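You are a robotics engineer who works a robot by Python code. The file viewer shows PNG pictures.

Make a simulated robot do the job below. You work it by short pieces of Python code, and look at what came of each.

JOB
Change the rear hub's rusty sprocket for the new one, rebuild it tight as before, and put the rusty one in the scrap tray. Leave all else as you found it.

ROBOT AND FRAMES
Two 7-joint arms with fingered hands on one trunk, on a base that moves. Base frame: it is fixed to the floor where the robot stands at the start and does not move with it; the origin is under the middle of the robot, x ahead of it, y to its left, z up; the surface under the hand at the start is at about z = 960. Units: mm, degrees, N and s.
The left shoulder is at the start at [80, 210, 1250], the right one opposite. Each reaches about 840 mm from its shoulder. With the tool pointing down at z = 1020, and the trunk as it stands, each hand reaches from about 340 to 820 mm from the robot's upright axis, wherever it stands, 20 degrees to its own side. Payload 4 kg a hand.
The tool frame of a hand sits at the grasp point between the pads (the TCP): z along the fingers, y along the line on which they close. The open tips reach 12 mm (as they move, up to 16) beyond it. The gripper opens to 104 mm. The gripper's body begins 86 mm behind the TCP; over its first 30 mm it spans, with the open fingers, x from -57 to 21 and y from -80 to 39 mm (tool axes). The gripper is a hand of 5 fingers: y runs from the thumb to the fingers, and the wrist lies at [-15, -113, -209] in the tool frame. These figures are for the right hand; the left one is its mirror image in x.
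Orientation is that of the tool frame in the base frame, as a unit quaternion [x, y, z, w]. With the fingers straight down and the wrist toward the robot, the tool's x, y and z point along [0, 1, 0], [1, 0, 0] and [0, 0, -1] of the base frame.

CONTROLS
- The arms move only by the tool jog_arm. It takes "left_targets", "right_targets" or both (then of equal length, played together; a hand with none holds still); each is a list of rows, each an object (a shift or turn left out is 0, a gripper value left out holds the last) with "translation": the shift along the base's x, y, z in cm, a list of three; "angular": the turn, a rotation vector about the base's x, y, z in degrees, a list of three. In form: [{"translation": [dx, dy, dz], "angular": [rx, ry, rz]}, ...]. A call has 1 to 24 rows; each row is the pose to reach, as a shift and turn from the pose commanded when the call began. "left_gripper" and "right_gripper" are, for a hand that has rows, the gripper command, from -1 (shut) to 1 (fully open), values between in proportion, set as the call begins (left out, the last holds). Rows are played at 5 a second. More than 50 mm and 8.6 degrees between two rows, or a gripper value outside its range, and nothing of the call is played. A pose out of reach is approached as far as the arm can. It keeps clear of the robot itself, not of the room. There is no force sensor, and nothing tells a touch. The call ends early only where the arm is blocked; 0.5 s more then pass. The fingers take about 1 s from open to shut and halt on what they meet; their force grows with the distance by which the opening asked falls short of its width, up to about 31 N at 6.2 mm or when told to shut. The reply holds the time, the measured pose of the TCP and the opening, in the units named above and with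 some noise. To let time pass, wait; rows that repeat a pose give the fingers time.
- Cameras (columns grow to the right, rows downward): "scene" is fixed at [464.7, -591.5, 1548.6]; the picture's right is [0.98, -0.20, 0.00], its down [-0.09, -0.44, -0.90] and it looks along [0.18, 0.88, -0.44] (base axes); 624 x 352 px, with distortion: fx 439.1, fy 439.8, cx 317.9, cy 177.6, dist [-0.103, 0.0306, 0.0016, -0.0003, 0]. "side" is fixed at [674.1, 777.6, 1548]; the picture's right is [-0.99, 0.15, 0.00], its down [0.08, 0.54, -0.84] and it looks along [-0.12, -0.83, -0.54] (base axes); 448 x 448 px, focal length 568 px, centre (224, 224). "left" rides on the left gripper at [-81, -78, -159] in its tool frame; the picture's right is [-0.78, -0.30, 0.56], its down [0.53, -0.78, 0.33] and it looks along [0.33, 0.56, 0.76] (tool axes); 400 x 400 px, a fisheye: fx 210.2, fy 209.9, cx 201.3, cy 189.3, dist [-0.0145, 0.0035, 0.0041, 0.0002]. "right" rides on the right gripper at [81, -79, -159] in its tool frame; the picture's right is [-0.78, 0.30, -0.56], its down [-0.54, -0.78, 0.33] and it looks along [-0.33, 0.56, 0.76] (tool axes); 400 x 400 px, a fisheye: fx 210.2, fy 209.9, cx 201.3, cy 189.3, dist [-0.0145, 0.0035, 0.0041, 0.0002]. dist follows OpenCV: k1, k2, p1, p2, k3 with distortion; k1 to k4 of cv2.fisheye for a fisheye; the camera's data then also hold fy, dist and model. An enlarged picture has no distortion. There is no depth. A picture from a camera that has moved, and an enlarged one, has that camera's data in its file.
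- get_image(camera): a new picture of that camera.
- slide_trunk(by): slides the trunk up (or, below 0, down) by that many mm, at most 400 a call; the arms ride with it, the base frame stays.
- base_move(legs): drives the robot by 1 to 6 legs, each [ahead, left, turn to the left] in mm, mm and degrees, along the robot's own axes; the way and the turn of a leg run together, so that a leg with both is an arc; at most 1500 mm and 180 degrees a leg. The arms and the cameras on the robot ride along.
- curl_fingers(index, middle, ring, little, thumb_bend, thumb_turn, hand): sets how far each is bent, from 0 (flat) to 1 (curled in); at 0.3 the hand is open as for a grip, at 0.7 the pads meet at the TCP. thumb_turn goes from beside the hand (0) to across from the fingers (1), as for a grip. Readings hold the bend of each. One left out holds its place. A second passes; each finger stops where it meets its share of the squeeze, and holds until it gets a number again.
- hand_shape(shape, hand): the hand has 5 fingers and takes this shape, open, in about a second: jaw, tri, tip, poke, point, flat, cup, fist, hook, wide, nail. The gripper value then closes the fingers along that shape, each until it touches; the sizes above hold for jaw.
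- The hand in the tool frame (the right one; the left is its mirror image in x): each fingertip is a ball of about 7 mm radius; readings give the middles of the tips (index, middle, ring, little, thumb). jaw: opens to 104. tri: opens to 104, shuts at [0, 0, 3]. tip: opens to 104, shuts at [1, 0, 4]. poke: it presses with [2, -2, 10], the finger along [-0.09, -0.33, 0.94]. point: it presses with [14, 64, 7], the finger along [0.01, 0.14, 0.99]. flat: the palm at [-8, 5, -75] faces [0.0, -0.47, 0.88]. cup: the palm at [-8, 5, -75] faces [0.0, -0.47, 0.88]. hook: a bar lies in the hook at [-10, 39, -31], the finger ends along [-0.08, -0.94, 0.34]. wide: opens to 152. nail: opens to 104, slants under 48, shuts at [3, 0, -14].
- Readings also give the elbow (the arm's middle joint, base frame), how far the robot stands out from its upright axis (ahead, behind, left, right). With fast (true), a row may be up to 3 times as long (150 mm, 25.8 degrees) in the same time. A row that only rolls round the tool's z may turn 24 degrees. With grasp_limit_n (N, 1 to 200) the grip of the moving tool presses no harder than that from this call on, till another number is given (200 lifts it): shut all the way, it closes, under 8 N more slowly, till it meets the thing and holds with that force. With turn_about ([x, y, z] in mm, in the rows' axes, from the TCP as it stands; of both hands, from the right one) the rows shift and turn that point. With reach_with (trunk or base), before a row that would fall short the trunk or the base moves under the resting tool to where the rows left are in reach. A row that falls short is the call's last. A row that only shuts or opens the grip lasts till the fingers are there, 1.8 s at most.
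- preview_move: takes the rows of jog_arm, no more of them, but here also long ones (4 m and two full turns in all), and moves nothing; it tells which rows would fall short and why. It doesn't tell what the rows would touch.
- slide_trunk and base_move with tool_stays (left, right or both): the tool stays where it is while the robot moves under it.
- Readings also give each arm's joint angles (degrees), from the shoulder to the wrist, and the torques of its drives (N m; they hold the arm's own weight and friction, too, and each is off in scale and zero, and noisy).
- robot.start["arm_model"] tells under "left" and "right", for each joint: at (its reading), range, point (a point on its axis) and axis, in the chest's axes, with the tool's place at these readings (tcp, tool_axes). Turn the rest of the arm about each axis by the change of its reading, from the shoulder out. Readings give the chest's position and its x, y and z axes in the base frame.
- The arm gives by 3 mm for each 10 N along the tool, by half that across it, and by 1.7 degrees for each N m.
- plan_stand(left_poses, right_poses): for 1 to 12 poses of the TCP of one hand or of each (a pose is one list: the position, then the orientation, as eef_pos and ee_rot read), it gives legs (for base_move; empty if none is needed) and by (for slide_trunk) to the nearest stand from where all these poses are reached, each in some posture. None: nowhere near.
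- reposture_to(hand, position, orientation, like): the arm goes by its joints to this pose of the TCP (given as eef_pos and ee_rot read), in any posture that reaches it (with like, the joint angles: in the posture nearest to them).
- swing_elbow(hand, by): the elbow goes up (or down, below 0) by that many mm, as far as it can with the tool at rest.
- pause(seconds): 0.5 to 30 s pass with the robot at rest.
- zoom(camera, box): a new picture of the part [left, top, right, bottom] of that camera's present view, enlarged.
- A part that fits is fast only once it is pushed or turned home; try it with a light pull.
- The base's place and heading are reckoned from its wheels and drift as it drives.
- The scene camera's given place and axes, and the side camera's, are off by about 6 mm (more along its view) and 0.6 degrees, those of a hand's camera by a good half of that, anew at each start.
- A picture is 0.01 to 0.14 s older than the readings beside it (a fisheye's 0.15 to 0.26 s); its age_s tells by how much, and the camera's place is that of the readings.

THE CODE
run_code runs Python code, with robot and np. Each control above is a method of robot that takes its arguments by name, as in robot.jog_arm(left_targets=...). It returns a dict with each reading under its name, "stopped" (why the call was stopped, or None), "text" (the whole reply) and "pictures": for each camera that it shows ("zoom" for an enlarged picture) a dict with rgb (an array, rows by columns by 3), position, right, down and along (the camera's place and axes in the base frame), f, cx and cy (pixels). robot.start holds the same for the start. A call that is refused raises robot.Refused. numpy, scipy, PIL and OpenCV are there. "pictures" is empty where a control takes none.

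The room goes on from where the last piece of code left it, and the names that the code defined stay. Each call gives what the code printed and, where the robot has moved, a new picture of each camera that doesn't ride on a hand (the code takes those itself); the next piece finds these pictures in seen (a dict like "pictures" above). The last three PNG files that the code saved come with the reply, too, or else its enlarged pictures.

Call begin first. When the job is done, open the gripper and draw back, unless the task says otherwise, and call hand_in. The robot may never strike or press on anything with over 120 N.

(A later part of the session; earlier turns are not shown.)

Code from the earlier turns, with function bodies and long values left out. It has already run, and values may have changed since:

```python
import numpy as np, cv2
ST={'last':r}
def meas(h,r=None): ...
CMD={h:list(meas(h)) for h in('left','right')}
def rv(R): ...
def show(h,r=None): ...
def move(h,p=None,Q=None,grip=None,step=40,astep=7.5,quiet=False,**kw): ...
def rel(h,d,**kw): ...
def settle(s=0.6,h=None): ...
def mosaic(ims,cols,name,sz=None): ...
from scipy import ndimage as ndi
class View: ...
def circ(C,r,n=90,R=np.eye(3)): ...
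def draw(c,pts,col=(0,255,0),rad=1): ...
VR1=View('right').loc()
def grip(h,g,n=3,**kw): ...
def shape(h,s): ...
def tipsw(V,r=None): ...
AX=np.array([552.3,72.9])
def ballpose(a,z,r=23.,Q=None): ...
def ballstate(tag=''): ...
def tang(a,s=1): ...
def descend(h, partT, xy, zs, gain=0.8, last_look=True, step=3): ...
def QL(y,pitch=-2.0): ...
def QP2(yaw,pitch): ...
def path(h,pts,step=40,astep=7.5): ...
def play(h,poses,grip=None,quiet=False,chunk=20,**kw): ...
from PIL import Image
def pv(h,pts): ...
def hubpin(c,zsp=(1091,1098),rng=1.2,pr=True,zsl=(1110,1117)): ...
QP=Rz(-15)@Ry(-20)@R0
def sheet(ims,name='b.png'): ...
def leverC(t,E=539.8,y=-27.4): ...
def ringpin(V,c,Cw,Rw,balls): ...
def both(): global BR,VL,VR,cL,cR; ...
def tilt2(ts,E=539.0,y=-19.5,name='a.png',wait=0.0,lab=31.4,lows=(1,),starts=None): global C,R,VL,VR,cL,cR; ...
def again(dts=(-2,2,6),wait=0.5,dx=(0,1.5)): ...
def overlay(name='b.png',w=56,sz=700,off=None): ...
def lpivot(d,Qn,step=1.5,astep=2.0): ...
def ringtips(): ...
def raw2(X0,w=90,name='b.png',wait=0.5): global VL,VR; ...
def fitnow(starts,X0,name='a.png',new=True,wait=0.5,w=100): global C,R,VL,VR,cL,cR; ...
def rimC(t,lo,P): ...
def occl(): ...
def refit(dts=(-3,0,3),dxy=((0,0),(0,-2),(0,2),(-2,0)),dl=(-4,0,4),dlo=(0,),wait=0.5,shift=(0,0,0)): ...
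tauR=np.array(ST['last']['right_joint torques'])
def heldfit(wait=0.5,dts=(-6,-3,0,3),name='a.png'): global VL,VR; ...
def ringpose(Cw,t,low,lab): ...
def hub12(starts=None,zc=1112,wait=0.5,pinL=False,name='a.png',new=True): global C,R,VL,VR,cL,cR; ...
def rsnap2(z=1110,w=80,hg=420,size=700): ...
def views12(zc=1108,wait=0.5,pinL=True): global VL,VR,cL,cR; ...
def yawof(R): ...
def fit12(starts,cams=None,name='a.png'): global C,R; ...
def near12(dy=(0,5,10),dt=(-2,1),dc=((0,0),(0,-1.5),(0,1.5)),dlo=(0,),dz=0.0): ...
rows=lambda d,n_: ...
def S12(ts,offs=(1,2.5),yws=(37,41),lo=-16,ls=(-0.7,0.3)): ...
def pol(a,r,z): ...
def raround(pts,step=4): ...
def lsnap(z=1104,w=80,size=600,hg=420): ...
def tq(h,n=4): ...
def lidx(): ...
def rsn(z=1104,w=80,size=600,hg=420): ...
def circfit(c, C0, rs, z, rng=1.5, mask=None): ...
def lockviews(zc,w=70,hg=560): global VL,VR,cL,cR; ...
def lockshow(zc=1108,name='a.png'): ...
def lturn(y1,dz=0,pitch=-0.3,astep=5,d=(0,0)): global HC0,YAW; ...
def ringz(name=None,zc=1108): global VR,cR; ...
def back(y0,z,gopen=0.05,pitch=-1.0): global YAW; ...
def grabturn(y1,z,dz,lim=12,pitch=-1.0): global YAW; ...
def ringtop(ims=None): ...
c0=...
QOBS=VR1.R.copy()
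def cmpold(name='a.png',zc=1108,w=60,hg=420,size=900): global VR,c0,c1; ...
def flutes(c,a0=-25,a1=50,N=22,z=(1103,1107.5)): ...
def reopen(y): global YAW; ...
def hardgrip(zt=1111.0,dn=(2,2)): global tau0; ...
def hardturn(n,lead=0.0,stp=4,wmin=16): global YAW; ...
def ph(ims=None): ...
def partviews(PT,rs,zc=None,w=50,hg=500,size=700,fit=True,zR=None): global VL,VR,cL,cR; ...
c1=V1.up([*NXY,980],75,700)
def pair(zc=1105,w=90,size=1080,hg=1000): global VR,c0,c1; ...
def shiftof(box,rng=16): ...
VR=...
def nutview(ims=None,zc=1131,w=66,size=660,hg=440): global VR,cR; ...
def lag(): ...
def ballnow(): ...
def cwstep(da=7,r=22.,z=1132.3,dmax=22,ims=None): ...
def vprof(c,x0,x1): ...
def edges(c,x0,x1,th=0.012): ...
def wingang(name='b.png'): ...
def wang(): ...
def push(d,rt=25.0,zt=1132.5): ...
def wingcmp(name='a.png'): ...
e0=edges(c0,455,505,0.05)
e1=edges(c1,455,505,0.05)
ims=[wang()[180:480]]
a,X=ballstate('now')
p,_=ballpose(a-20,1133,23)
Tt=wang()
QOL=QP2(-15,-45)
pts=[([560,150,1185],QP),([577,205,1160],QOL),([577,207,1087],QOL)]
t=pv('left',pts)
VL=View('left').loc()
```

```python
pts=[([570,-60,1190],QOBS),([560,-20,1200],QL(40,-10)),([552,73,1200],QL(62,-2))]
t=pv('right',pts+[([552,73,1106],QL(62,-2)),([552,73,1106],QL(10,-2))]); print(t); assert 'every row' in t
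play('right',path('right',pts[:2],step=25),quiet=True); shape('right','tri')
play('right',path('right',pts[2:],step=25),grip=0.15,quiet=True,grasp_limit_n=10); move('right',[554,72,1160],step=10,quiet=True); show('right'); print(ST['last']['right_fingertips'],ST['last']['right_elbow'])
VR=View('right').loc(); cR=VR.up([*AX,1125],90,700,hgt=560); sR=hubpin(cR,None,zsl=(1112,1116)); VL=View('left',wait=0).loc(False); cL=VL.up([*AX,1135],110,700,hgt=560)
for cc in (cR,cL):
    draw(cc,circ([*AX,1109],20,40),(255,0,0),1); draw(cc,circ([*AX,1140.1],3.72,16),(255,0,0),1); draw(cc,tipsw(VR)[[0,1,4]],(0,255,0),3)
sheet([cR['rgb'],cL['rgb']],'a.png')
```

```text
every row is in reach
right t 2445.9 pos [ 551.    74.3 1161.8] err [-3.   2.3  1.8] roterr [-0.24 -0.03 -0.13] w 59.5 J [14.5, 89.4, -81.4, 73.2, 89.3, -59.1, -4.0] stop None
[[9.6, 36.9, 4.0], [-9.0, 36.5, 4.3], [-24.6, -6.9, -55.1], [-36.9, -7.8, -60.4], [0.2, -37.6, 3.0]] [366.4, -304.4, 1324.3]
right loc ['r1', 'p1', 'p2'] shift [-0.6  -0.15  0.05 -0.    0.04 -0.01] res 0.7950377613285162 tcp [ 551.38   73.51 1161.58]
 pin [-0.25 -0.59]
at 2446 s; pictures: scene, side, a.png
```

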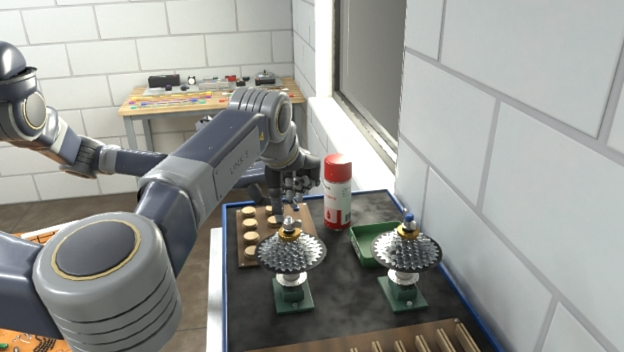

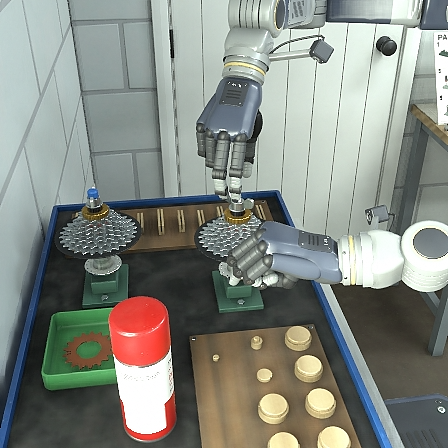

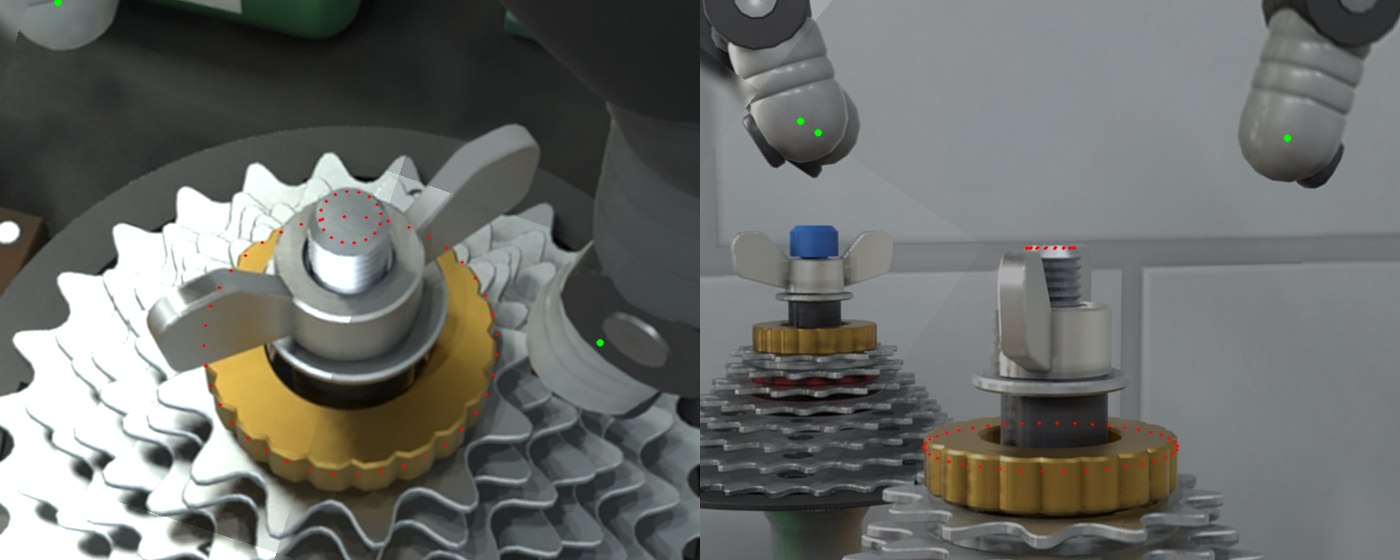

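```python
V=descend('right',np.zeros(3),AX,[1130,1111.3],step=3)
VL=View('left',wait=0).loc(False); LFIX=(VL.p.copy(),VL.R.copy())
def lview():
    v=View('left',wait=0); v.p,v.R=LFIX[0].copy(),LFIX[1].copy(); return v.up([*AX,1110],70,700,hgt=380)
REFL=lview()['rgb'].copy()
def phL(ims=None):
    c=lview(); f=lambda im: ndi.gaussian_gradient_magnitude(np.log(im.astype(np.float32).mean(2)+15),1.5)
    t=f(REFL)[40:150,262:450]; m=cv2.matchTemplate(f(c['rgb'])[10:180,222:490],t,cv2.TM_CCOEFF_NORMED); j,i=np.unravel_index(m.argmax(),m.shape)
    dx,dy=i-40,j-30; c['cx']+=dx; c['cy']+=dy
    L,p=flutes(c,-30,30,N=20)
    if ims is not None: ims.append(c['rgb'])
    return round(float(p%18),1),len(L),int(dx),int(dy),round(float(m.max()),2)
def rst(tag='',ims=None):
    r=ST['last']; p,Rm=meas('right'); e=p-CMD['right'][0]
    print(tag,'err',e.round(1),'rz %.2f'%rv(Rm@CMD['right'][1].T)[2],'w',r['right_width'],[r['right_fingertips'][i] for i in(0,1,4)],'t7 %.2f'%(r['right_joint torques'][6]-tauR[6]),'ph',phL(ims)); return r['right_width'],e
tauR=tq('right',2); ims=[]; _,E0=rst('open',ims); YR=62
grip('right',-1,6,grasp_limit_n=10); rst('closed')
rel('right',[0,0,-2],step=1,quiet=True); grip('right',-1,5,grasp_limit_n=200); rel('right',[0,0,-2],step=1,quiet=True); rst('down',ims)
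def rturn(n,lead,stp,wmin=16):
    global YR
    for k in range(n):
        YR-=stp; move('right',CMD['right'][0]-tang(YR)*lead,QL(YR),quiet=True); w,e=rst(YR,ims)
        if w<wmin or np.hypot(*(e-E0)[:2])>5.5: return False
    return True
rturn(4,0.3,4); sheet(ims,'a.png')
```

```text
at [ 551.41   73.56 1161.83] n 3 e [  0.89  -0.66 -31.83]
 at [ 553.2    73.38 1130.13] n 3 e [ -0.9   -0.48 -18.83]
 end [ 552.92   72.59 1111.39] off [ 0.62 -0.31] cmd-true [ 1.08 -1.51 -2.04]
open err [-1.5  2.7  2.2] rz -0.13 w 59.5 [[9.6, 36.9, 4.0], [-9.0, 36.5, 4.3], [0.2, -37.6, 3.0]] t7 -0.01 ph (16.7, 3, 0, 0, 0.99)
closed err [-1.   2.6  3.2] rz -0.13 w 34.9 [[8.7, 23.0, 3.5], [-8.7, 26.1, 3.9], [0.9, -25.8, 3.1]] t7 0.02 ph (16.7, 3, 3, -1, 0.97)
down err [-3.   3.8  6.4] rz -0.24 w 25.9 [[7.2, 19.7, 3.6], [-10.2, 26.1, 5.3], [-1.2, -23.5, 3.1]] t7 -0.21 ph (16.9, 3, 2, 0, 0.97)
58 err [-4.   3.6  5.8] rz -0.16 w 25.6 [[8.0, 19.2, 3.1], [-8.7, 25.3, 5.0], [-3.5, -23.2, 2.3]] t7 -0.00 ph (16.8, 3, -3, 2, 0.95)
54 err [-3.3  4.3  5.7] rz 0.47 w 25.1 [[8.0, 19.2, 3.1], [-8.7, 25.3, 5.0], [-4.7, -22.4, 2.1]] t7 -0.06 ph (16.7, 3, 2, 0, 0.95)
50 err [-3.7  3.9  5.4] rz 0.38 w 22.6 [[9.0, 17.4, 2.6], [-10.1, 19.2, 3.3], [-5.7, -20.9, 1.9]] t7 -0.12 ph (16.9, 3, 1, 4, 0.92)
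46 err [-2.7  2.4  5.2] rz 0.31 w 20.7 [[10.8, 16.4, 2.4], [-9.1, 18.5, 4.4], [-8.0, -20.0, 2.2]] t7 -0.01 ph (16.7, 3, 0, 2, 0.94)
at 2460 s; pictures: scene, side, a.png
```

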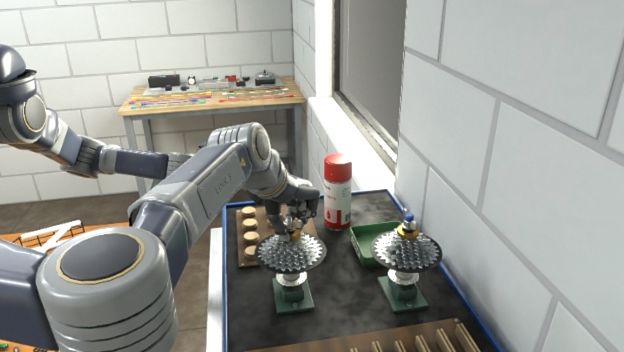

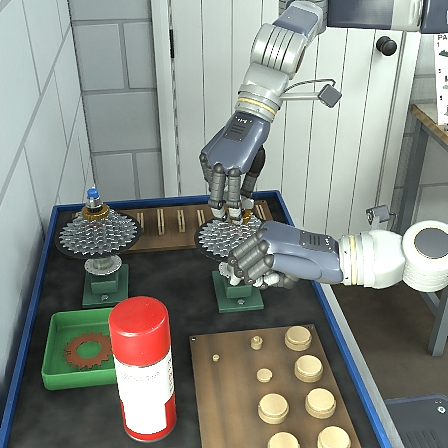

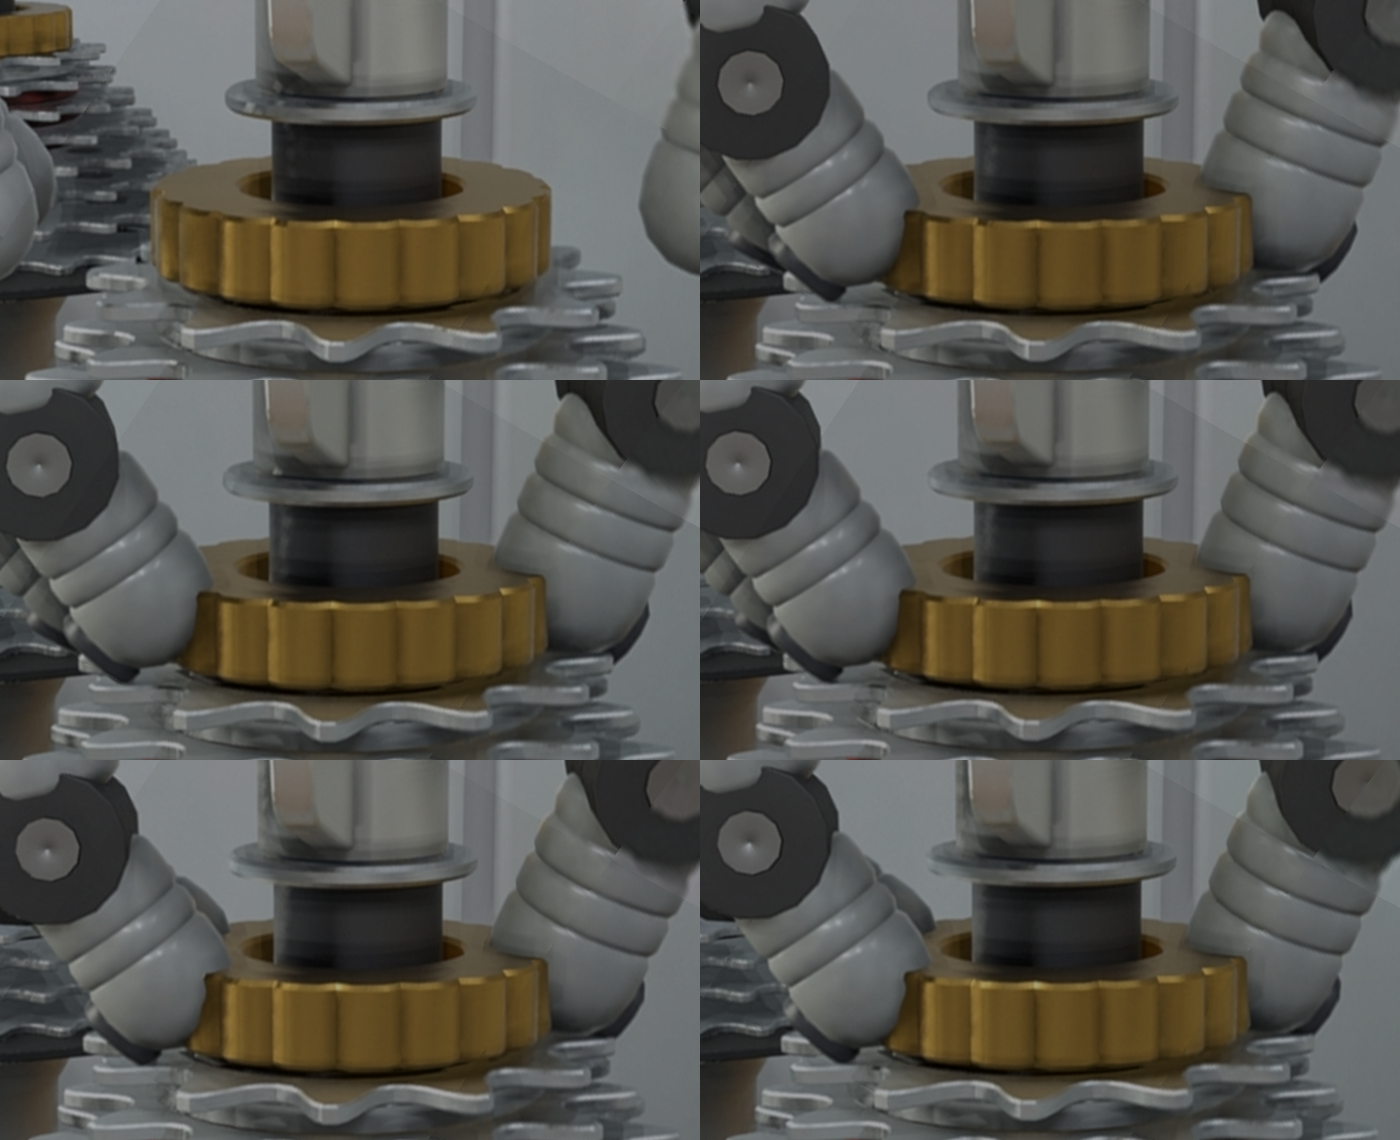

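```python
ims=[]
if rturn(2,0.1,4.5): rturn(5,0.7,4)
sheet(ims,'a.png')
```

```text
41.5 err [-4.4  4.8  6.2] rz 0.60 w 20.5 [[8.3, 16.9, 3.4], [-9.1, 18.5, 4.4], [-10.2, -19.2, 0.7]] t7 -0.03 ph (16.5, 3, -1, 3, 0.95)
37.0 err [-5.1  5.7  5.7] rz 0.80 w 19.9 [[8.2, 15.9, 3.4], [-7.8, 18.7, 4.3], [-12.1, -19.3, 1.5]] t7 0.12 ph (16.6, 3, 3, 1, 0.89)
33.0 err [-3.3  5.4  4.9] rz 1.31 w 19.8 [[5.9, 17.5, 3.2], [-10.0, 17.3, 4.2], [-12.1, -19.3, 1.5]] t7 0.26 ph (16.4, 3, -2, -18, 0.84)
29.0 err [-0.9  2.5  6.5] rz 0.59 w 20.5 [[5.0, 19.3, 3.8], [-7.8, 17.0, 3.9], [-8.2, -18.7, 1.1]] t7 0.35 ph (16.5, 3, -5, 1, 0.82)
25.0 err [ 5.6 -9.1  6.5] rz -0.76 w 15.8 [[18.5, 18.3, 4.5], [-9.1, 3.3, -2.3], [-1.8, -15.3, 1.1]] t7 0.04 ph (16.8, 3, -26, 3, 0.79)
at 2463 s; pictures: scene, side, a.png
```

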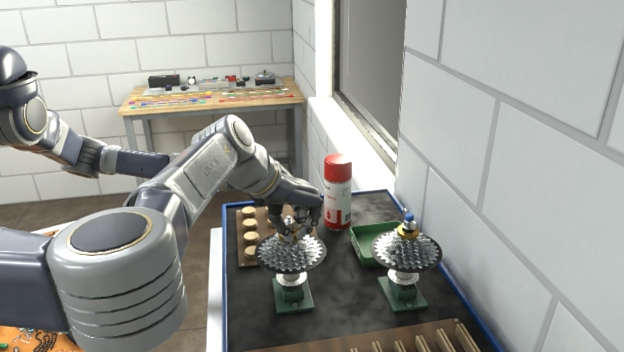

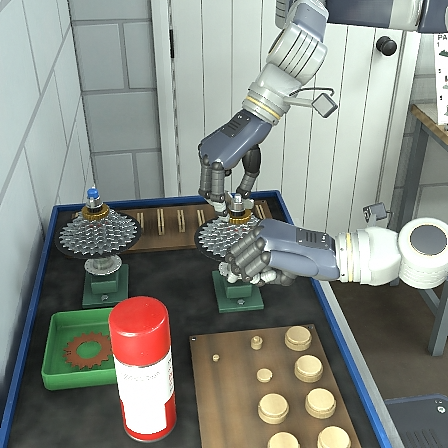

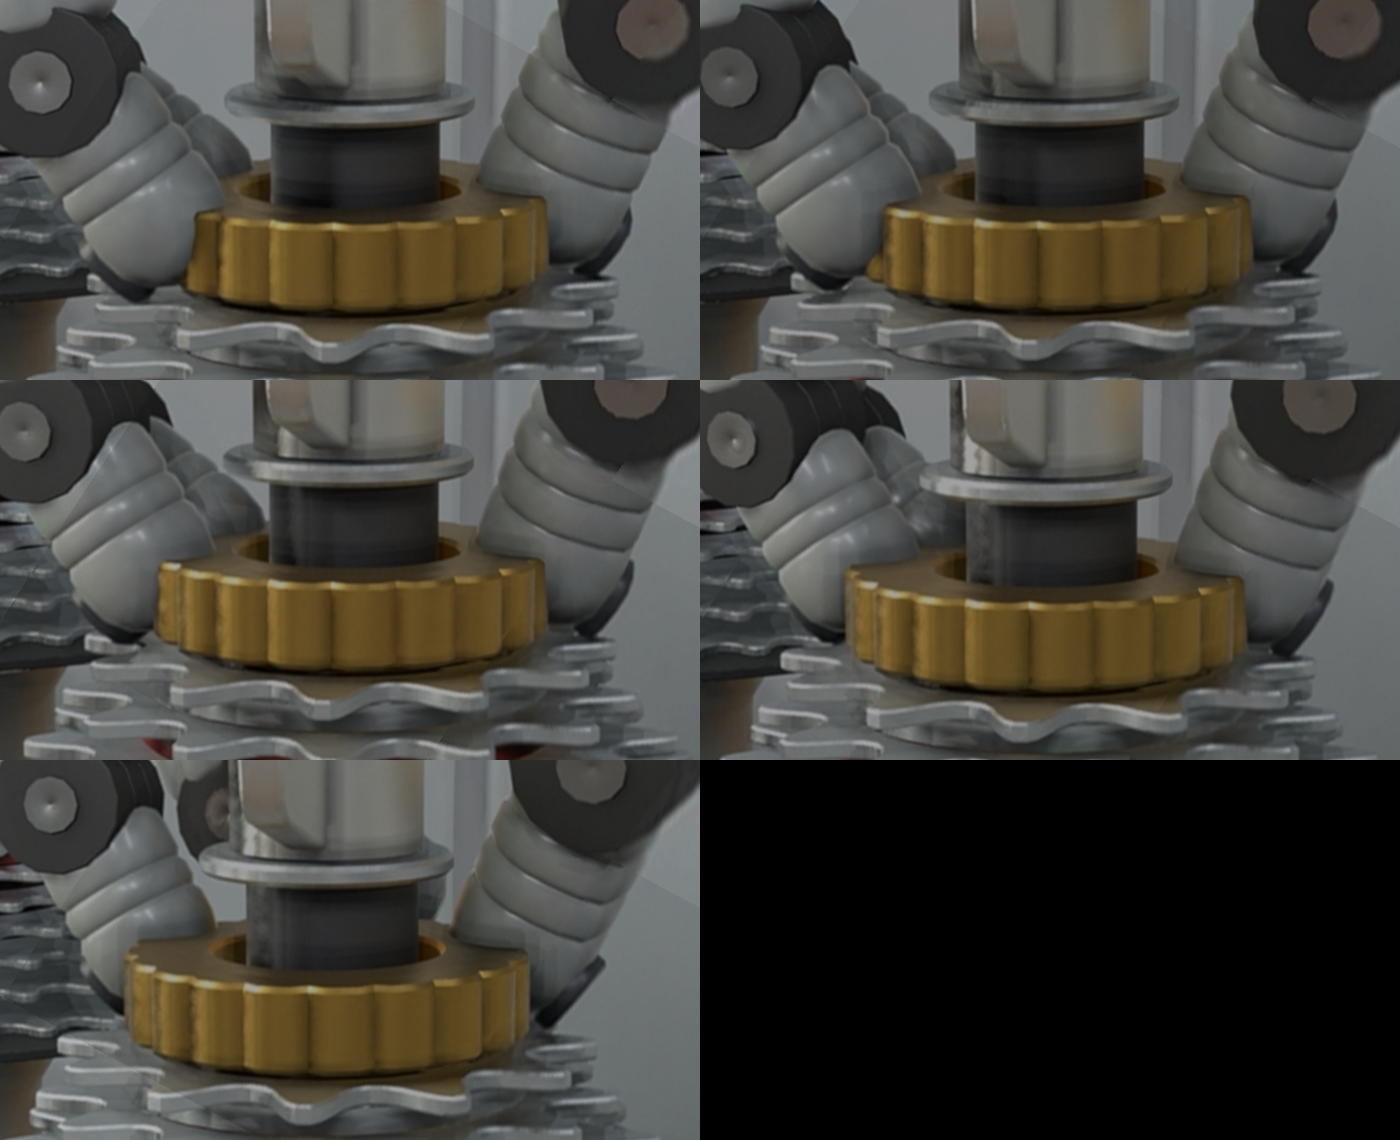

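```python
grip('right',0.2,6,grasp_limit_n=10); rst('open')
move('right',[554.5,71.3,1116],QL(40),step=2,quiet=True); move('right',[554.5,71.3,1160],step=6,quiet=True); ims=[]; rst('up',ims)
move('right',[552,73,1200],step=15,quiet=True)
play('right',path('right',[([560,-20,1200],QL(40,-10))],step=25),quiet=True); shape('right','poke')
play('right',path('right',[([570,-60,1190],QOBS),(VR1.p+[2.5,-1.3,-1.9],QOBS)],step=20),quiet=True); show('right')
pair(zc=1112,w=70,size=910,hg=620); Image.fromarray(np.vstack([c0['rgb'],c1['rgb']])).save('a.png'); print(flutes(c1,-30,40,N=20))
```

```text
SHORT/BLOCKED right [ 565.1   67.8 1117.2] [ 556.08   68.36 1105.35] orques: [-5.01, 3.34, -0.26, 7.16, 4.27, -1.01, 0.15]
right_elbow: [370.1, -285.3, 1329.9]
right joints allow a turn about the tool's z of: [110.0, -110.0]
trunk travel left (down, up): [-701.0, 139.0]
robot x, y, heading: [0.9, 0.2, 0.0]
stands out: [634.0, 270.0, 524.0, 345.0]
chest position: [7.1, -0.0, 1323.8]
chest axes: [[1.0, -0.0002, -0.0052], [0.0002, 1.0, -0.0005], [0.0052, 0.0005, 1.0]]
Traceback (most recent call last):
  File "code457", line 1, in <module>
    grip('right',0.2,6,grasp_limit_n=10); rst('open')
    ~~~~^^^^^^^^^^^^^^^^^^^^^^^^^^^^^^^^
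  File "code25", line 7, in grip
    play(h,[tuple(CMD[h])]*n,grip=g,quiet=True,**kw); r=ST['last']; return r[h+'_width'],np.array(r[h+'_fingertips'])
    ~~~~^^^^^^^^^^^^^^^^^^^^^^^^^^^^^^^^^^^^^^^^^^^^
  File "code165", line 7, in play
    print('SHORT/BLOCKED',h,p,CMD[h][0],ST['last']['text'][-400:]); sync(h); raise RuntimeError('move fell short')
                                                                             ^^^^^^^^^^^^^^^^^^^^^^^^^^^^^^^^^^^^^
RuntimeError: move fell short
at 2466 s; pictures: scene, side
```

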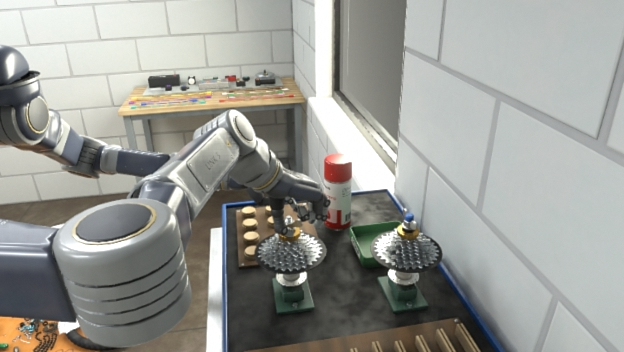

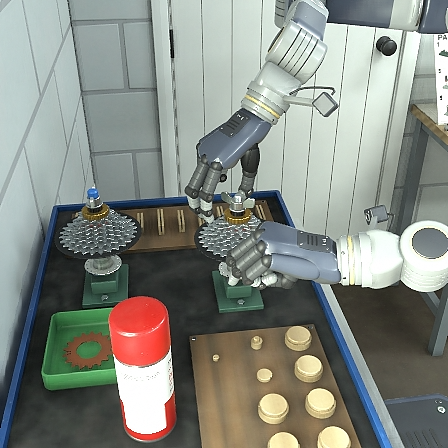

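```python
print(ST['last']['stopped'],ST['last']['right_fingertips'],YR)
CMD['right']=[np.array([556.08,68.36,1105.35]),QL(YR)]
VL=View('left',wait=0).loc(False); cL=VL.up([*AX,1118],110,880,hgt=620)
VR=View('right',wait=0,usecmd=False); cR=VR.up([*AX,1112],110,880,hgt=620); sheet([cL['rgb'],cR['rgb']],'a.png'); print(tipsw(VR)[[0,1,4]]-[*AX,0])
```

```text
None [[9.3, 38.5, 4.4], [-9.1, 38.1, 4.5], [-24.4, -7.5, -56.3], [-36.0, -8.3, -62.4], [-5.0, -19.2, -1.5]] 25.0
[[  44.41   19.23 1113.75]
 [  51.82    2.39 1113.79]
 [  -2.07  -18.17 1116.88]]
at 2466 s; pictures: a.png
```

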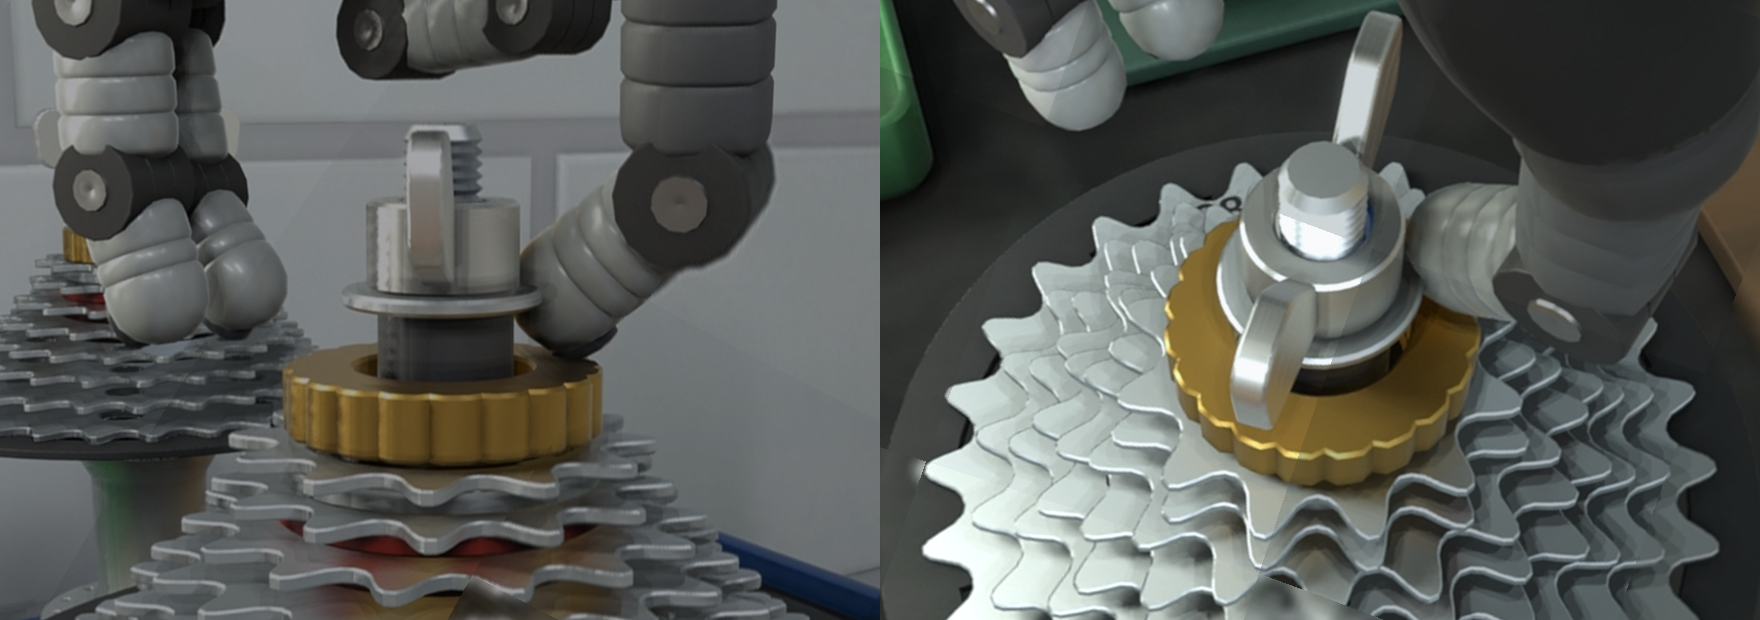

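```python
move('right',[557,67,1121],step=3,quiet=True); grip('right',0.2,4); ims=[]; rst('up',ims)
assert ST['last']['right_width']>55
move('right',[555,70,1124],QL(40),step=2,quiet=True); move('right',[554.5,71.3,1160],step=6,quiet=True); rst('up',ims)
move('right',[552,73,1200],step=15,quiet=True)
play('right',path('right',[([560,-20,1200],QL(40,-10))],step=25),quiet=True); shape('right','poke')
play('right',path('right',[([570,-60,1190],QOBS),(VR1.p+[2.5,-1.3,-1.9],QOBS)],step=20),quiet=True); show('right')
pair(zc=1112,w=70,size=910,hg=620); Image.fromarray(np.vstack([c0['rgb'],c1['rgb']])).save('a.png'); print(flutes(c1,-30,40,N=20))
```

```text
up err [-3.4  2.   3. ] rz -0.09 w 62.6 [[9.3, 38.5, 4.4], [-9.1, 38.1, 4.5], [0.2, -39.0, 3.1]] t7 0.03 ph (17.2, 3, -1, 1, 0.77)
up err [-1.9  0.6  2.8] rz -0.21 w 62.6 [[9.3, 38.5, 4.4], [-9.1, 38.1, 4.5], [0.2, -39.0, 3.1]] t7 -0.01 ph (17.2, 3, -1, 1, 0.75)
right t 2479.6 pos [ 577.9  -58.9 1087.5] err [-2.33  1.58  4.06] roterr [-0.05  0.3   0.21] w 0.3 J [49.7, 48.0, -99.7, 104.6, -28.1, -43.5, 77.5] stop None
(array([-163.95, -145.45, -128.45, -110.7 ]), np.float64(-2.1383097887111346))
at 2480 s; pictures: scene, side, a.png
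```

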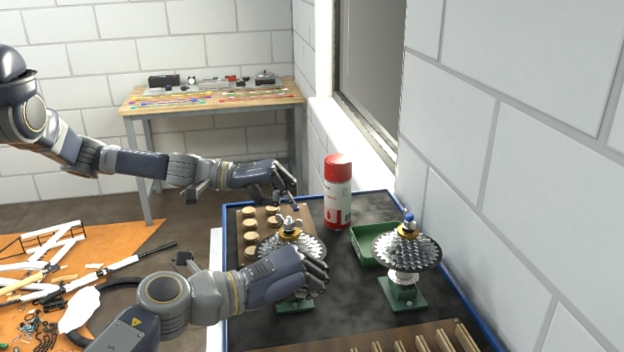

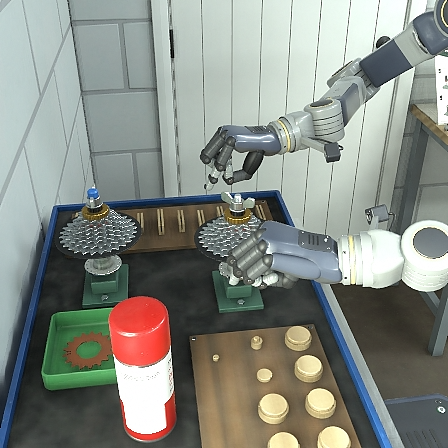

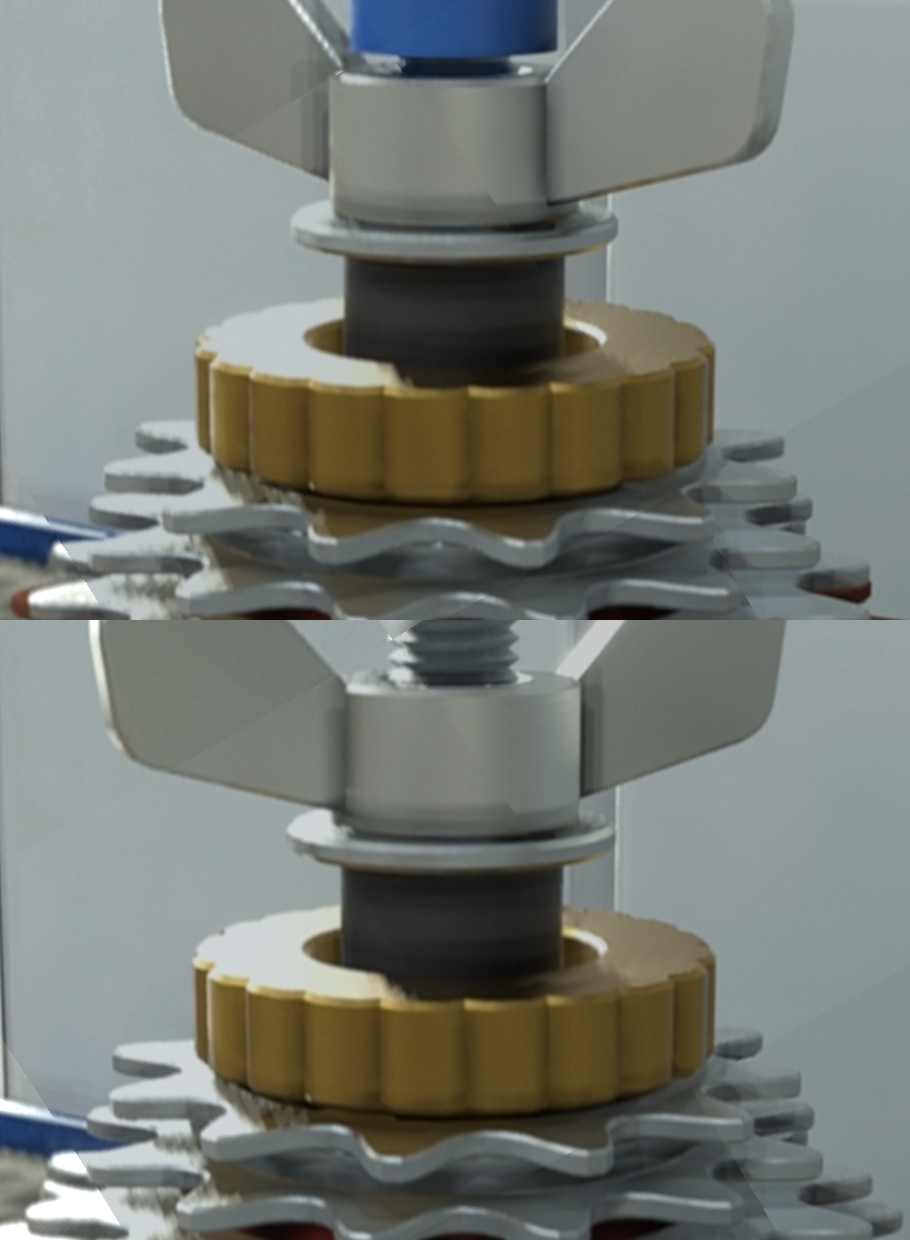

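```python
pts=[([577,205,1160],QOL),([560,150,1185],QP),ballpose(185,1165,25)]
t=pv('left',pts); assert 'every row' in t,t
play('left',path('left',pts,step=20),quiet=True); move('left',*ballpose(185,1132.5,25),step=5,quiet=True); ballstate('start')
play('left',[ballpose(a,1132.5,25) for a in (180,175,170)],quiet=True); tau0=np.array(ST['last']['left_joint torques']); ballstate('near')
def wingnum():
    VL=View('left',wait=0).loc(False); Tt=VL.top(np.array([*AX,1139.2]),33,10); return Tt
ims=[]
for k in range(22):
    a,rr,f=push(2.2 if a>130 or k==0 else 1.6,rt=24.0)
    if rr>28 or f>27 or a<122: break
Image.fromarray(wingnum()).save('a.png')
```

```text
start ang -173.5 r 25.2 z 1132.2 tip [-3.3, -0.1, 2.9] err [ 2.11 -1.28  0.54] F [ 0.89 -0.09 -0.18]
near ang 172.3 r 27.4 z 1132.2 tip [-3.3, -0.1, 2.9] err [-0.38 -1.3   0.54] F [-0. -0. -0.]
ang 167.8 r 23.6 z 1134.1 tip [-3.3, -0.1, 2.9] err [ 1.8 -1.5  2.4] F [-1.75  0.88  1.86] Fn 0.2 M -0.01
ang 166.5 r 23.5 z 1134.5 tip [-3.3, -0.1, 2.9] err [ 1.  -2.9  3.3] F [-2.71 -0.51  1.84] Fn 1.9 M 0.03
ang 165.2 r 24.8 z 1134.6 tip [-3.1, -0.1, 1.4] err [-0.7 -4.4  2.5] F [-5.26 -1.81  4.8 ] Fn 4.5 M 0.08
ang 165.4 r 25.0 z 1134.4 tip [-3.1, -0.1, 1.4] err [-2.4 -6.   2.9] F [-9.89 -2.5   8.  ] Fn 7.7 M 0.12
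ang 161.0 r 25.4 z 1133.3 tip [-3.5, -3.7, 0.9] err [-0.3 -6.2  3.1] F [-7.55 -2.66  6.45] Fn 6.8 M 0.13
ang 161.5 r 28.3 z 1133.5 tip [-4.6, -9.4, -1.3] err [ 1.2 -7.4  3.5] F [-7.89 -2.31  4.28] Fn 6.7 M 0.13
at 2491 s; pictures: scene, side, a.png
```

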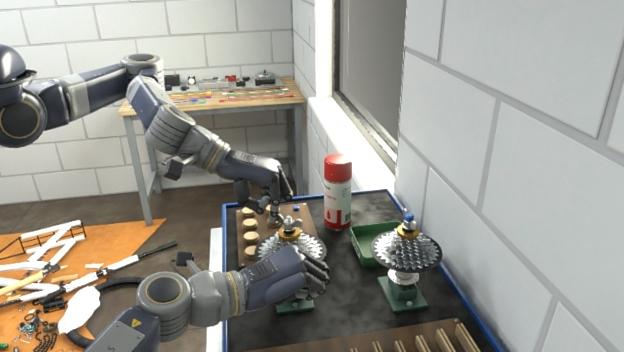

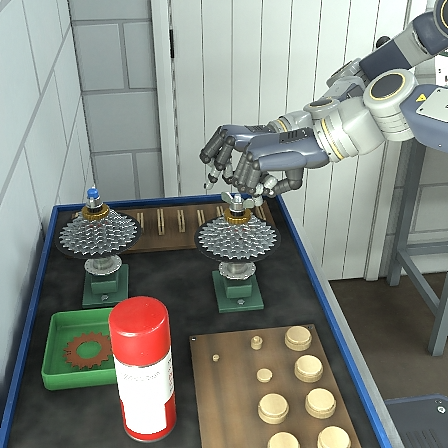

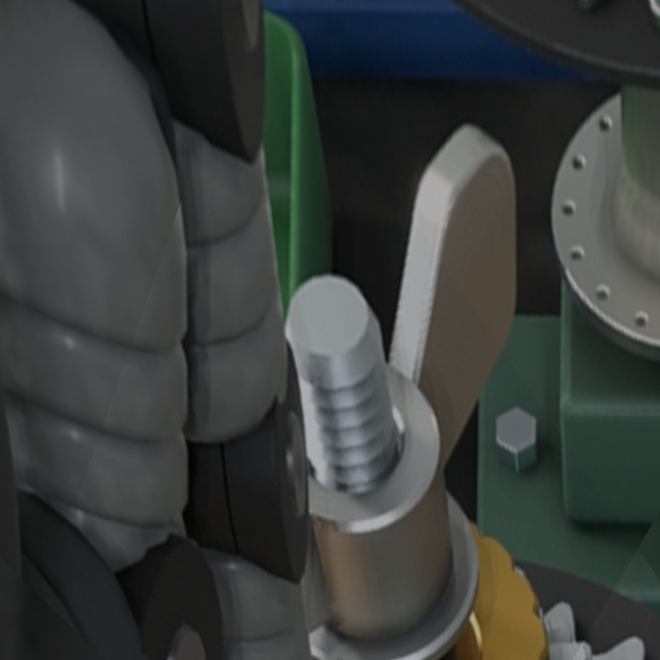

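```python
move('left',*ballpose(190,1132.5,24),step=2.5,quiet=True); settle(1.5); ballstate('reset')
if abs(ST['last']['left_fingertips'][0][1]-0.5)>3: shape('left','poke'); ballstate('reshape')
play('left',[ballpose(a,1132.0,20.5) for a in (185,180,175)],quiet=True); tau0=np.array(ST['last']['left_joint torques']); ballstate('near')
for k in range(16):
    a,rr,d=cwstep(da=6,r=21.0,z=1132.0,dmax=15)
    if rr>27 or a<128: break
Image.fromarray(wingnum()).save('a.png')
```

```text
reset ang -170.8 r 25.3 z 1133.8 tip [-1.4, 0.4, 3.4] err [-0.26 -2.19  2.44] F [-1.8   0.76  1.38]
near ang 172.9 r 19.8 z 1132.2 tip [-1.4, 0.4, 3.4] err [ 1.82 -1.64  1.34] F [-0. -0. -0.]
dfl 0.2 ang 165.0 r 21.9 z 1131.8 tip [-1.4, 0.4, 3.4] F [ 1.6  -0.62 -1.03] Ft 0.2 M 0.00
dfl 0.0 ang 163.1 r 20.8 z 1131.6 tip [-1.4, 0.4, 3.4] F [-1.52 -1.81  0.11] Ft 2.2 M 0.05
dfl 1.7 ang 166.1 r 24.2 z 1133.9 tip [-3.2, -1.8, 1.8] F [-1.4  -4.11  0.52] Ft 4.3 M 0.10
dfl 3.5 ang 165.6 r 23.7 z 1133.8 tip [-3.2, -1.8, 1.8] F [-7.02 -4.14  3.36] Ft 5.8 M 0.14
dfl 5.1 ang 165.1 r 23.8 z 1133.9 tip [-3.2, -1.8, 1.8] F [-11.28  -3.68   5.37] Ft 6.4 M 0.15
dfl 6.7 ang 164.9 r 23.8 z 1134.0 tip [-3.2, -1.8, 1.8] F [-9.66 -5.85  4.36] Ft 8.2 M 0.19
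dfl 8.4 ang 156.9 r 23.1 z 1132.2 tip [-3.0, -1.1, 3.5] F [-16.39  -4.47   5.52] Ft 10.5 M 0.24
dfl 7.3 ang 153.4 r 21.8 z 1132.7 tip [-1.7, 0.4, 3.1] F [-14.53  -5.76   3.15] Ft 11.7 M 0.25
dfl 9.2 ang 149.4 r 22.5 z 1133.2 tip [-1.7, 0.4, 3.1] F [-16.09  -6.17   4.69] Ft 13.5 M 0.30
dfl 9.8 ang 149.2 r 20.5 z 1133.2 tip [-1.7, 0.4, 3.1] F [-20.22  -5.14   7.46] Ft 14.8 M 0.30
dfl 11.7 ang 140.6 r 20.6 z 1132.9 tip [-1.7, 0.4, 3.1] F [-19.2   -6.62   6.38] Ft 17.3 M 0.36
dfl 10.5 ang 140.1 r 21.7 z 1132.8 tip [-1.6, -1.6, 2.6] F [-22.16  -5.59   7.  ] Ft 18.5 M 0.40
dfl 11.5 ang 142.1 r 20.1 z 1133.4 tip [-3.3, -1.6, 2.6] F [-23.37  -4.78   7.51] Ft 18.1 M 0.36
dfl 12.3 ang 140.9 r 20.0 z 1133.5 tip [-3.3, -1.6, 2.6] F [-23.68  -5.93   7.49] Ft 19.5 M 0.39
SHORT/BLOCKED left [ 538.3   88.6 1136.5] [ 545.95  101.25 1134.12] _joint torques: [-0.35, 7.74, 4.69, 4.79, -0.95, 0.21, -0.03]
right_elbow: [210.8, -394.0, 1128.4]
left joints allow a turn about the tool's z of: [20.0, -120.0]
trunk travel left (down, up): [-701.0, 139.0]
robot x, y, heading: [1.0, 0.2, 0.0]
stands out: [596.0, 270.0, 499.0, 469.0]
chest position: [-0.1, -2.5, 1328.1]
chest axes: [[1.0, -0.0002, 0.0], [0.0002, 1.0, 0.0025], [0.0, -0.0025, 1.0]]
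Traceback (most recent call last):
  File "code461", line 5, in <module>
    a,rr,d=cwstep(da=6,r=21.0,z=1132.0,dmax=15)
           ~~~~~~^^^^^^^^^^^^^^^^^^^^^^^^^^^^^^
  File "code446", line 6, in cwstep
    move('left',p,QP,step=2.5,quiet=True); a2,X2=ballnow(); F=force('left',ST['last'],tau0); rr=np.hypot(*(X2[:2]-AX))
    ~~~~^^^^^^^^^^^^^^^^^^^^^^^^^^^^^^^^^
  File "code7", line 36, in move
    return play(h,interp(p0,Q0,p0 if p is None else p,Q0 if Q is None else Q,step,astep),grip,quiet,**kw)
  File "code165", line 7, in play
    print('SHORT/BLOCKED',h,p,CMD[h][0],ST['last']['text'][-400:]); sync(h); raise RuntimeError('move fell short')
                                                                             ^^^^^^^^^^^^^^^^^^^^^^^^^^^^^^^^^^^^^
RuntimeError: move fell short
at 2505 s; pictures: scene, side
```

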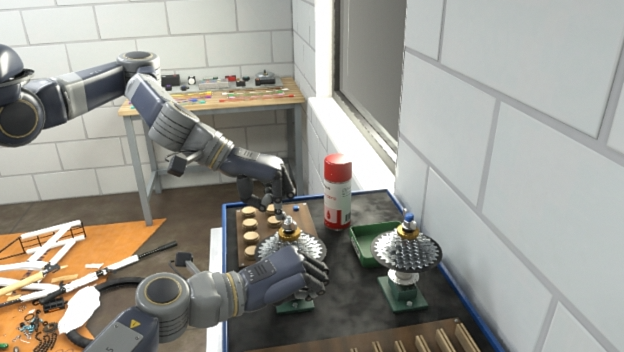

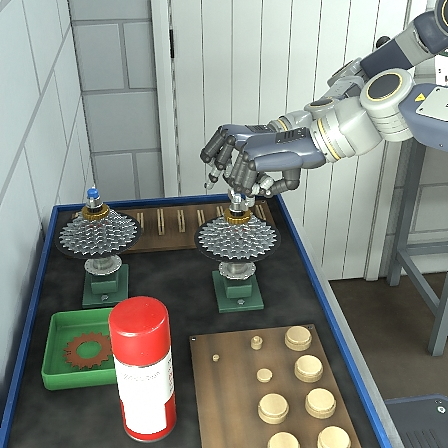

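```python
print(ST['last']['stopped']); CMD['left']=[np.array([545.95,101.25,1134.12]),QP.copy()]
move('left',*ballpose(148,1133,23),step=4,quiet=True); move('left',*ballpose(168,1133,26),step=2.5,quiet=True); settle(1.0); ballstate('clear')
Image.fromarray(wingnum()).save('b.png')
move('left',*ballpose(143,1132.5,25.5),step=2.0,quiet=True); tau0=np.array(ST['last']['left_joint torques']); a,_=ballstate('near'); a=a%360
for k in range(14):
    a,rr,f=push(2.2 if k<6 else 1.5,rt=24.0)
    if rr>28 or f>27 or a<121: break
Image.fromarray(wingnum()).save('a.png')
```

```text
None
clear ang 168.4 r 27.1 z 1133.3 tip [-1.7, -0.3, 3.2] err [ 0.73 -2.16  1.44] F [ 1.27 -0.42 -0.57]
near ang 141.8 r 25.6 z 1131.7 tip [-1.7, -0.3, 3.2] err [ 2.07 -1.7   0.34] F [-0. -0. -0.]
ang 139.4 r 25.6 z 1132.1 tip [-1.7, -0.3, 3.2] err [ 0.6 -1.5  0.5] F [ 1.58 -0.51 -1.32] Fn -1.1 M -0.02
ang 134.7 r 24.8 z 1133.8 tip [-1.7, -0.3, 3.2] err [ 0.3 -1.   2.1] F [-1.4   0.03  0.63] Fn 1.3 M 0.02
ang 139.5 r 22.8 z 1133.7 tip [-3.4, -1.3, 2.8] err [-0.2 -3.2  2.4] F [-5.44  0.18  3.05] Fn 4.6 M 0.08
ang 136.1 r 23.1 z 1131.5 tip [-3.1, -2.8, 1.7] err [ 0.4 -4.2  0. ] F [-8.49 -1.16  4.1 ] Fn 8.1 M 0.16
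ang 136.1 r 23.3 z 1131.8 tip [-3.1, -2.8, 1.7] err [-1.5 -5.3  0. ] F [-12.43  -1.03   5.59] Fn 11.6 M 0.22
ang 135.3 r 23.1 z 1131.6 tip [-3.1, -2.8, 1.7] err [-3.  -6.5 -0.4] F [-17.38  -1.12   6.26] Fn 16.2 M 0.30
ang 136.3 r 23.4 z 1134.4 tip [-3.1, -2.8, 1.7] err [-4.7 -7.5  2.1] F [-18.02  -2.44   5.78] Fn 17.2 M 0.33
ang 137.2 r 24.2 z 1134.1 tip [-3.4, -3.0, 1.5] err [-6.4 -7.9  2.2] F [-22.7   -2.69   7.3 ] Fn 21.4 M 0.42
ang 134.7 r 23.7 z 1134.4 tip [-3.4, -3.0, 1.5] err [-6.7 -8.1  3. ] F [-23.15  -1.82   7.38] Fn 21.8 M 0.42
ang 132.3 r 22.1 z 1134.6 tip [-3.4, -3.0, 1.5] err [-6.2 -9.4  3.8] F [-25.12  -1.76  10.17] Fn 23.9 M 0.44
ang 129.3 r 22.2 z 1134.7 tip [-3.0, -3.2, 1.4] err [ -6.4 -10.3   4.5] F [-25.11  -2.7   10.01] Fn 24.6 M 0.47
ang 124.6 r 21.6 z 1134.8 tip [-3.0, -3.2, 1.4] err [ -5.8 -10.8   5.3] F [-26.15  -3.69  12.36] Fn 26.2 M 0.51
SHORT/BLOCKED left [ 542.5   94.3 1136.7] [ 550.27  105.03 1131.24] int torques: [-0.36, 7.94, 5.07, 5.15, -1.02, 0.2, 0.06]
right_elbow: [209.8, -394.5, 1129.8]
left joints allow a turn about the tool's z of: [20.0, -120.0]
trunk travel left (down, up): [-701.0, 139.0]
robot x, y, heading: [1.0, 0.3, 0.0]
stands out: [595.0, 270.0, 502.0, 469.0]
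chest position: [-0.3, -3.1, 1326.9]
chest axes: [[1.0, -0.0001, 0.0007], [0.0001, 1.0, 0.002], [-0.0007, -0.002, 1.0]]
Traceback (most recent call last):
  File "code450", line 8, in push
    rel('left',-tang(w)*d+az(w)*np.clip((rt-rr)*0.4,-1,1)+[0,0,np.clip((zt-X[2])*0.3,-0.7,0.7)],step=1.5,quiet=True)
    ~~~^^^^^^^^^^^^^^^^^^^^^^^^^^^^^^^^^^^^^^^^^^^^^^^^^^^^^^^^^^^^^^^^^^^^^^^^^^^^^^^^^^^^^^^^^^^^^^^^^^^^^^^^^^^^^
  File "code7", line 37, in rel
    def rel(h,d,**kw): return move(h,CMD[h][0]+np.array(d,float),**kw)
                              ~~~~^^^^^^^^^^^^^^^^^^^^^^^^^^^^^^^^^^^^
  File "code7", line 36, in move
    return play(h,interp(p0,Q0,p0 if p is None else p,Q0 if Q is None else Q,step,astep),grip,quiet,**kw)
  File "code165", line 7, in play
    print('SHORT/BLOCKED',h,p,CMD[h][0],ST['last']['text'][-400:]); sync(h); raise RuntimeError('move fell short')
                                                                             ^^^^^^^^^^^^^^^^^^^^^^^^^^^^^^^^^^^^^
RuntimeError: move fell short
at 2519 s; pictures: scene, side, b.png
```

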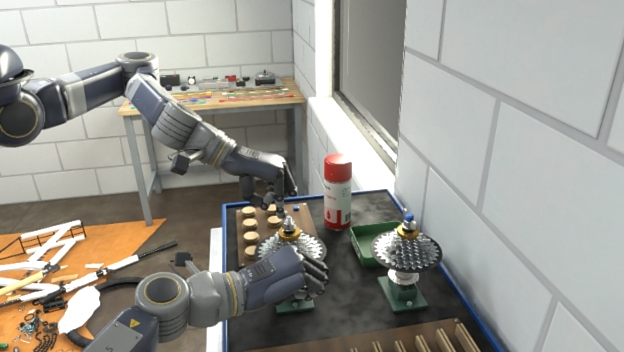

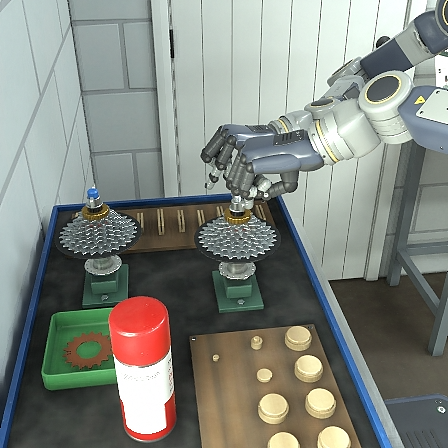

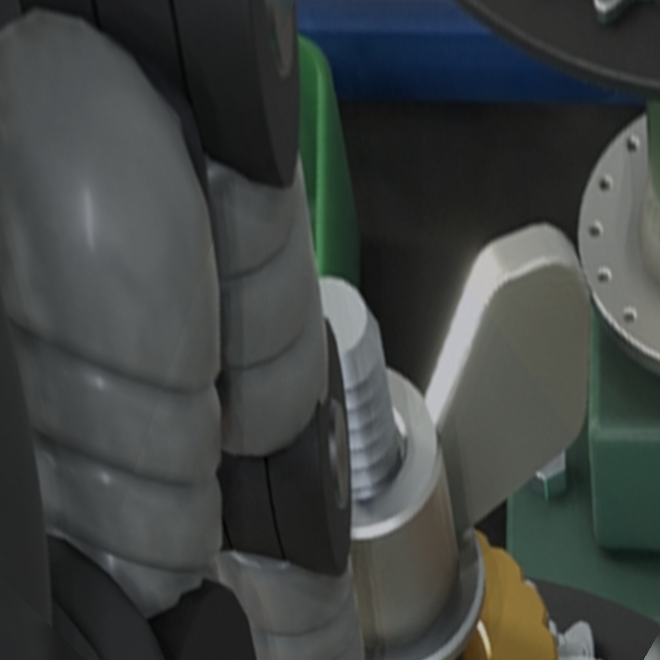

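```python
print(ST['last']['stopped']); CMD['left']=[np.array([550.27,105.03,1131.24]),QP.copy()]
move('left',*ballpose(128,1133,23),step=4,quiet=True); move('left',*ballpose(148,1133,26),step=2.5,quiet=True); settle(1.0); ballstate('clear')
Image.fromarray(wingnum()).save('b.png'); wingcmp('a.png')
```

```text
None
clear ang 148.0 r 28.4 z 1133.8 tip [-2.3, -1.4, 3.2] err [ 0.95 -0.63  2.34] F [-0.18 -0.21  0.07]
at 2524 s; pictures: scene, side, b.png, a.png
```

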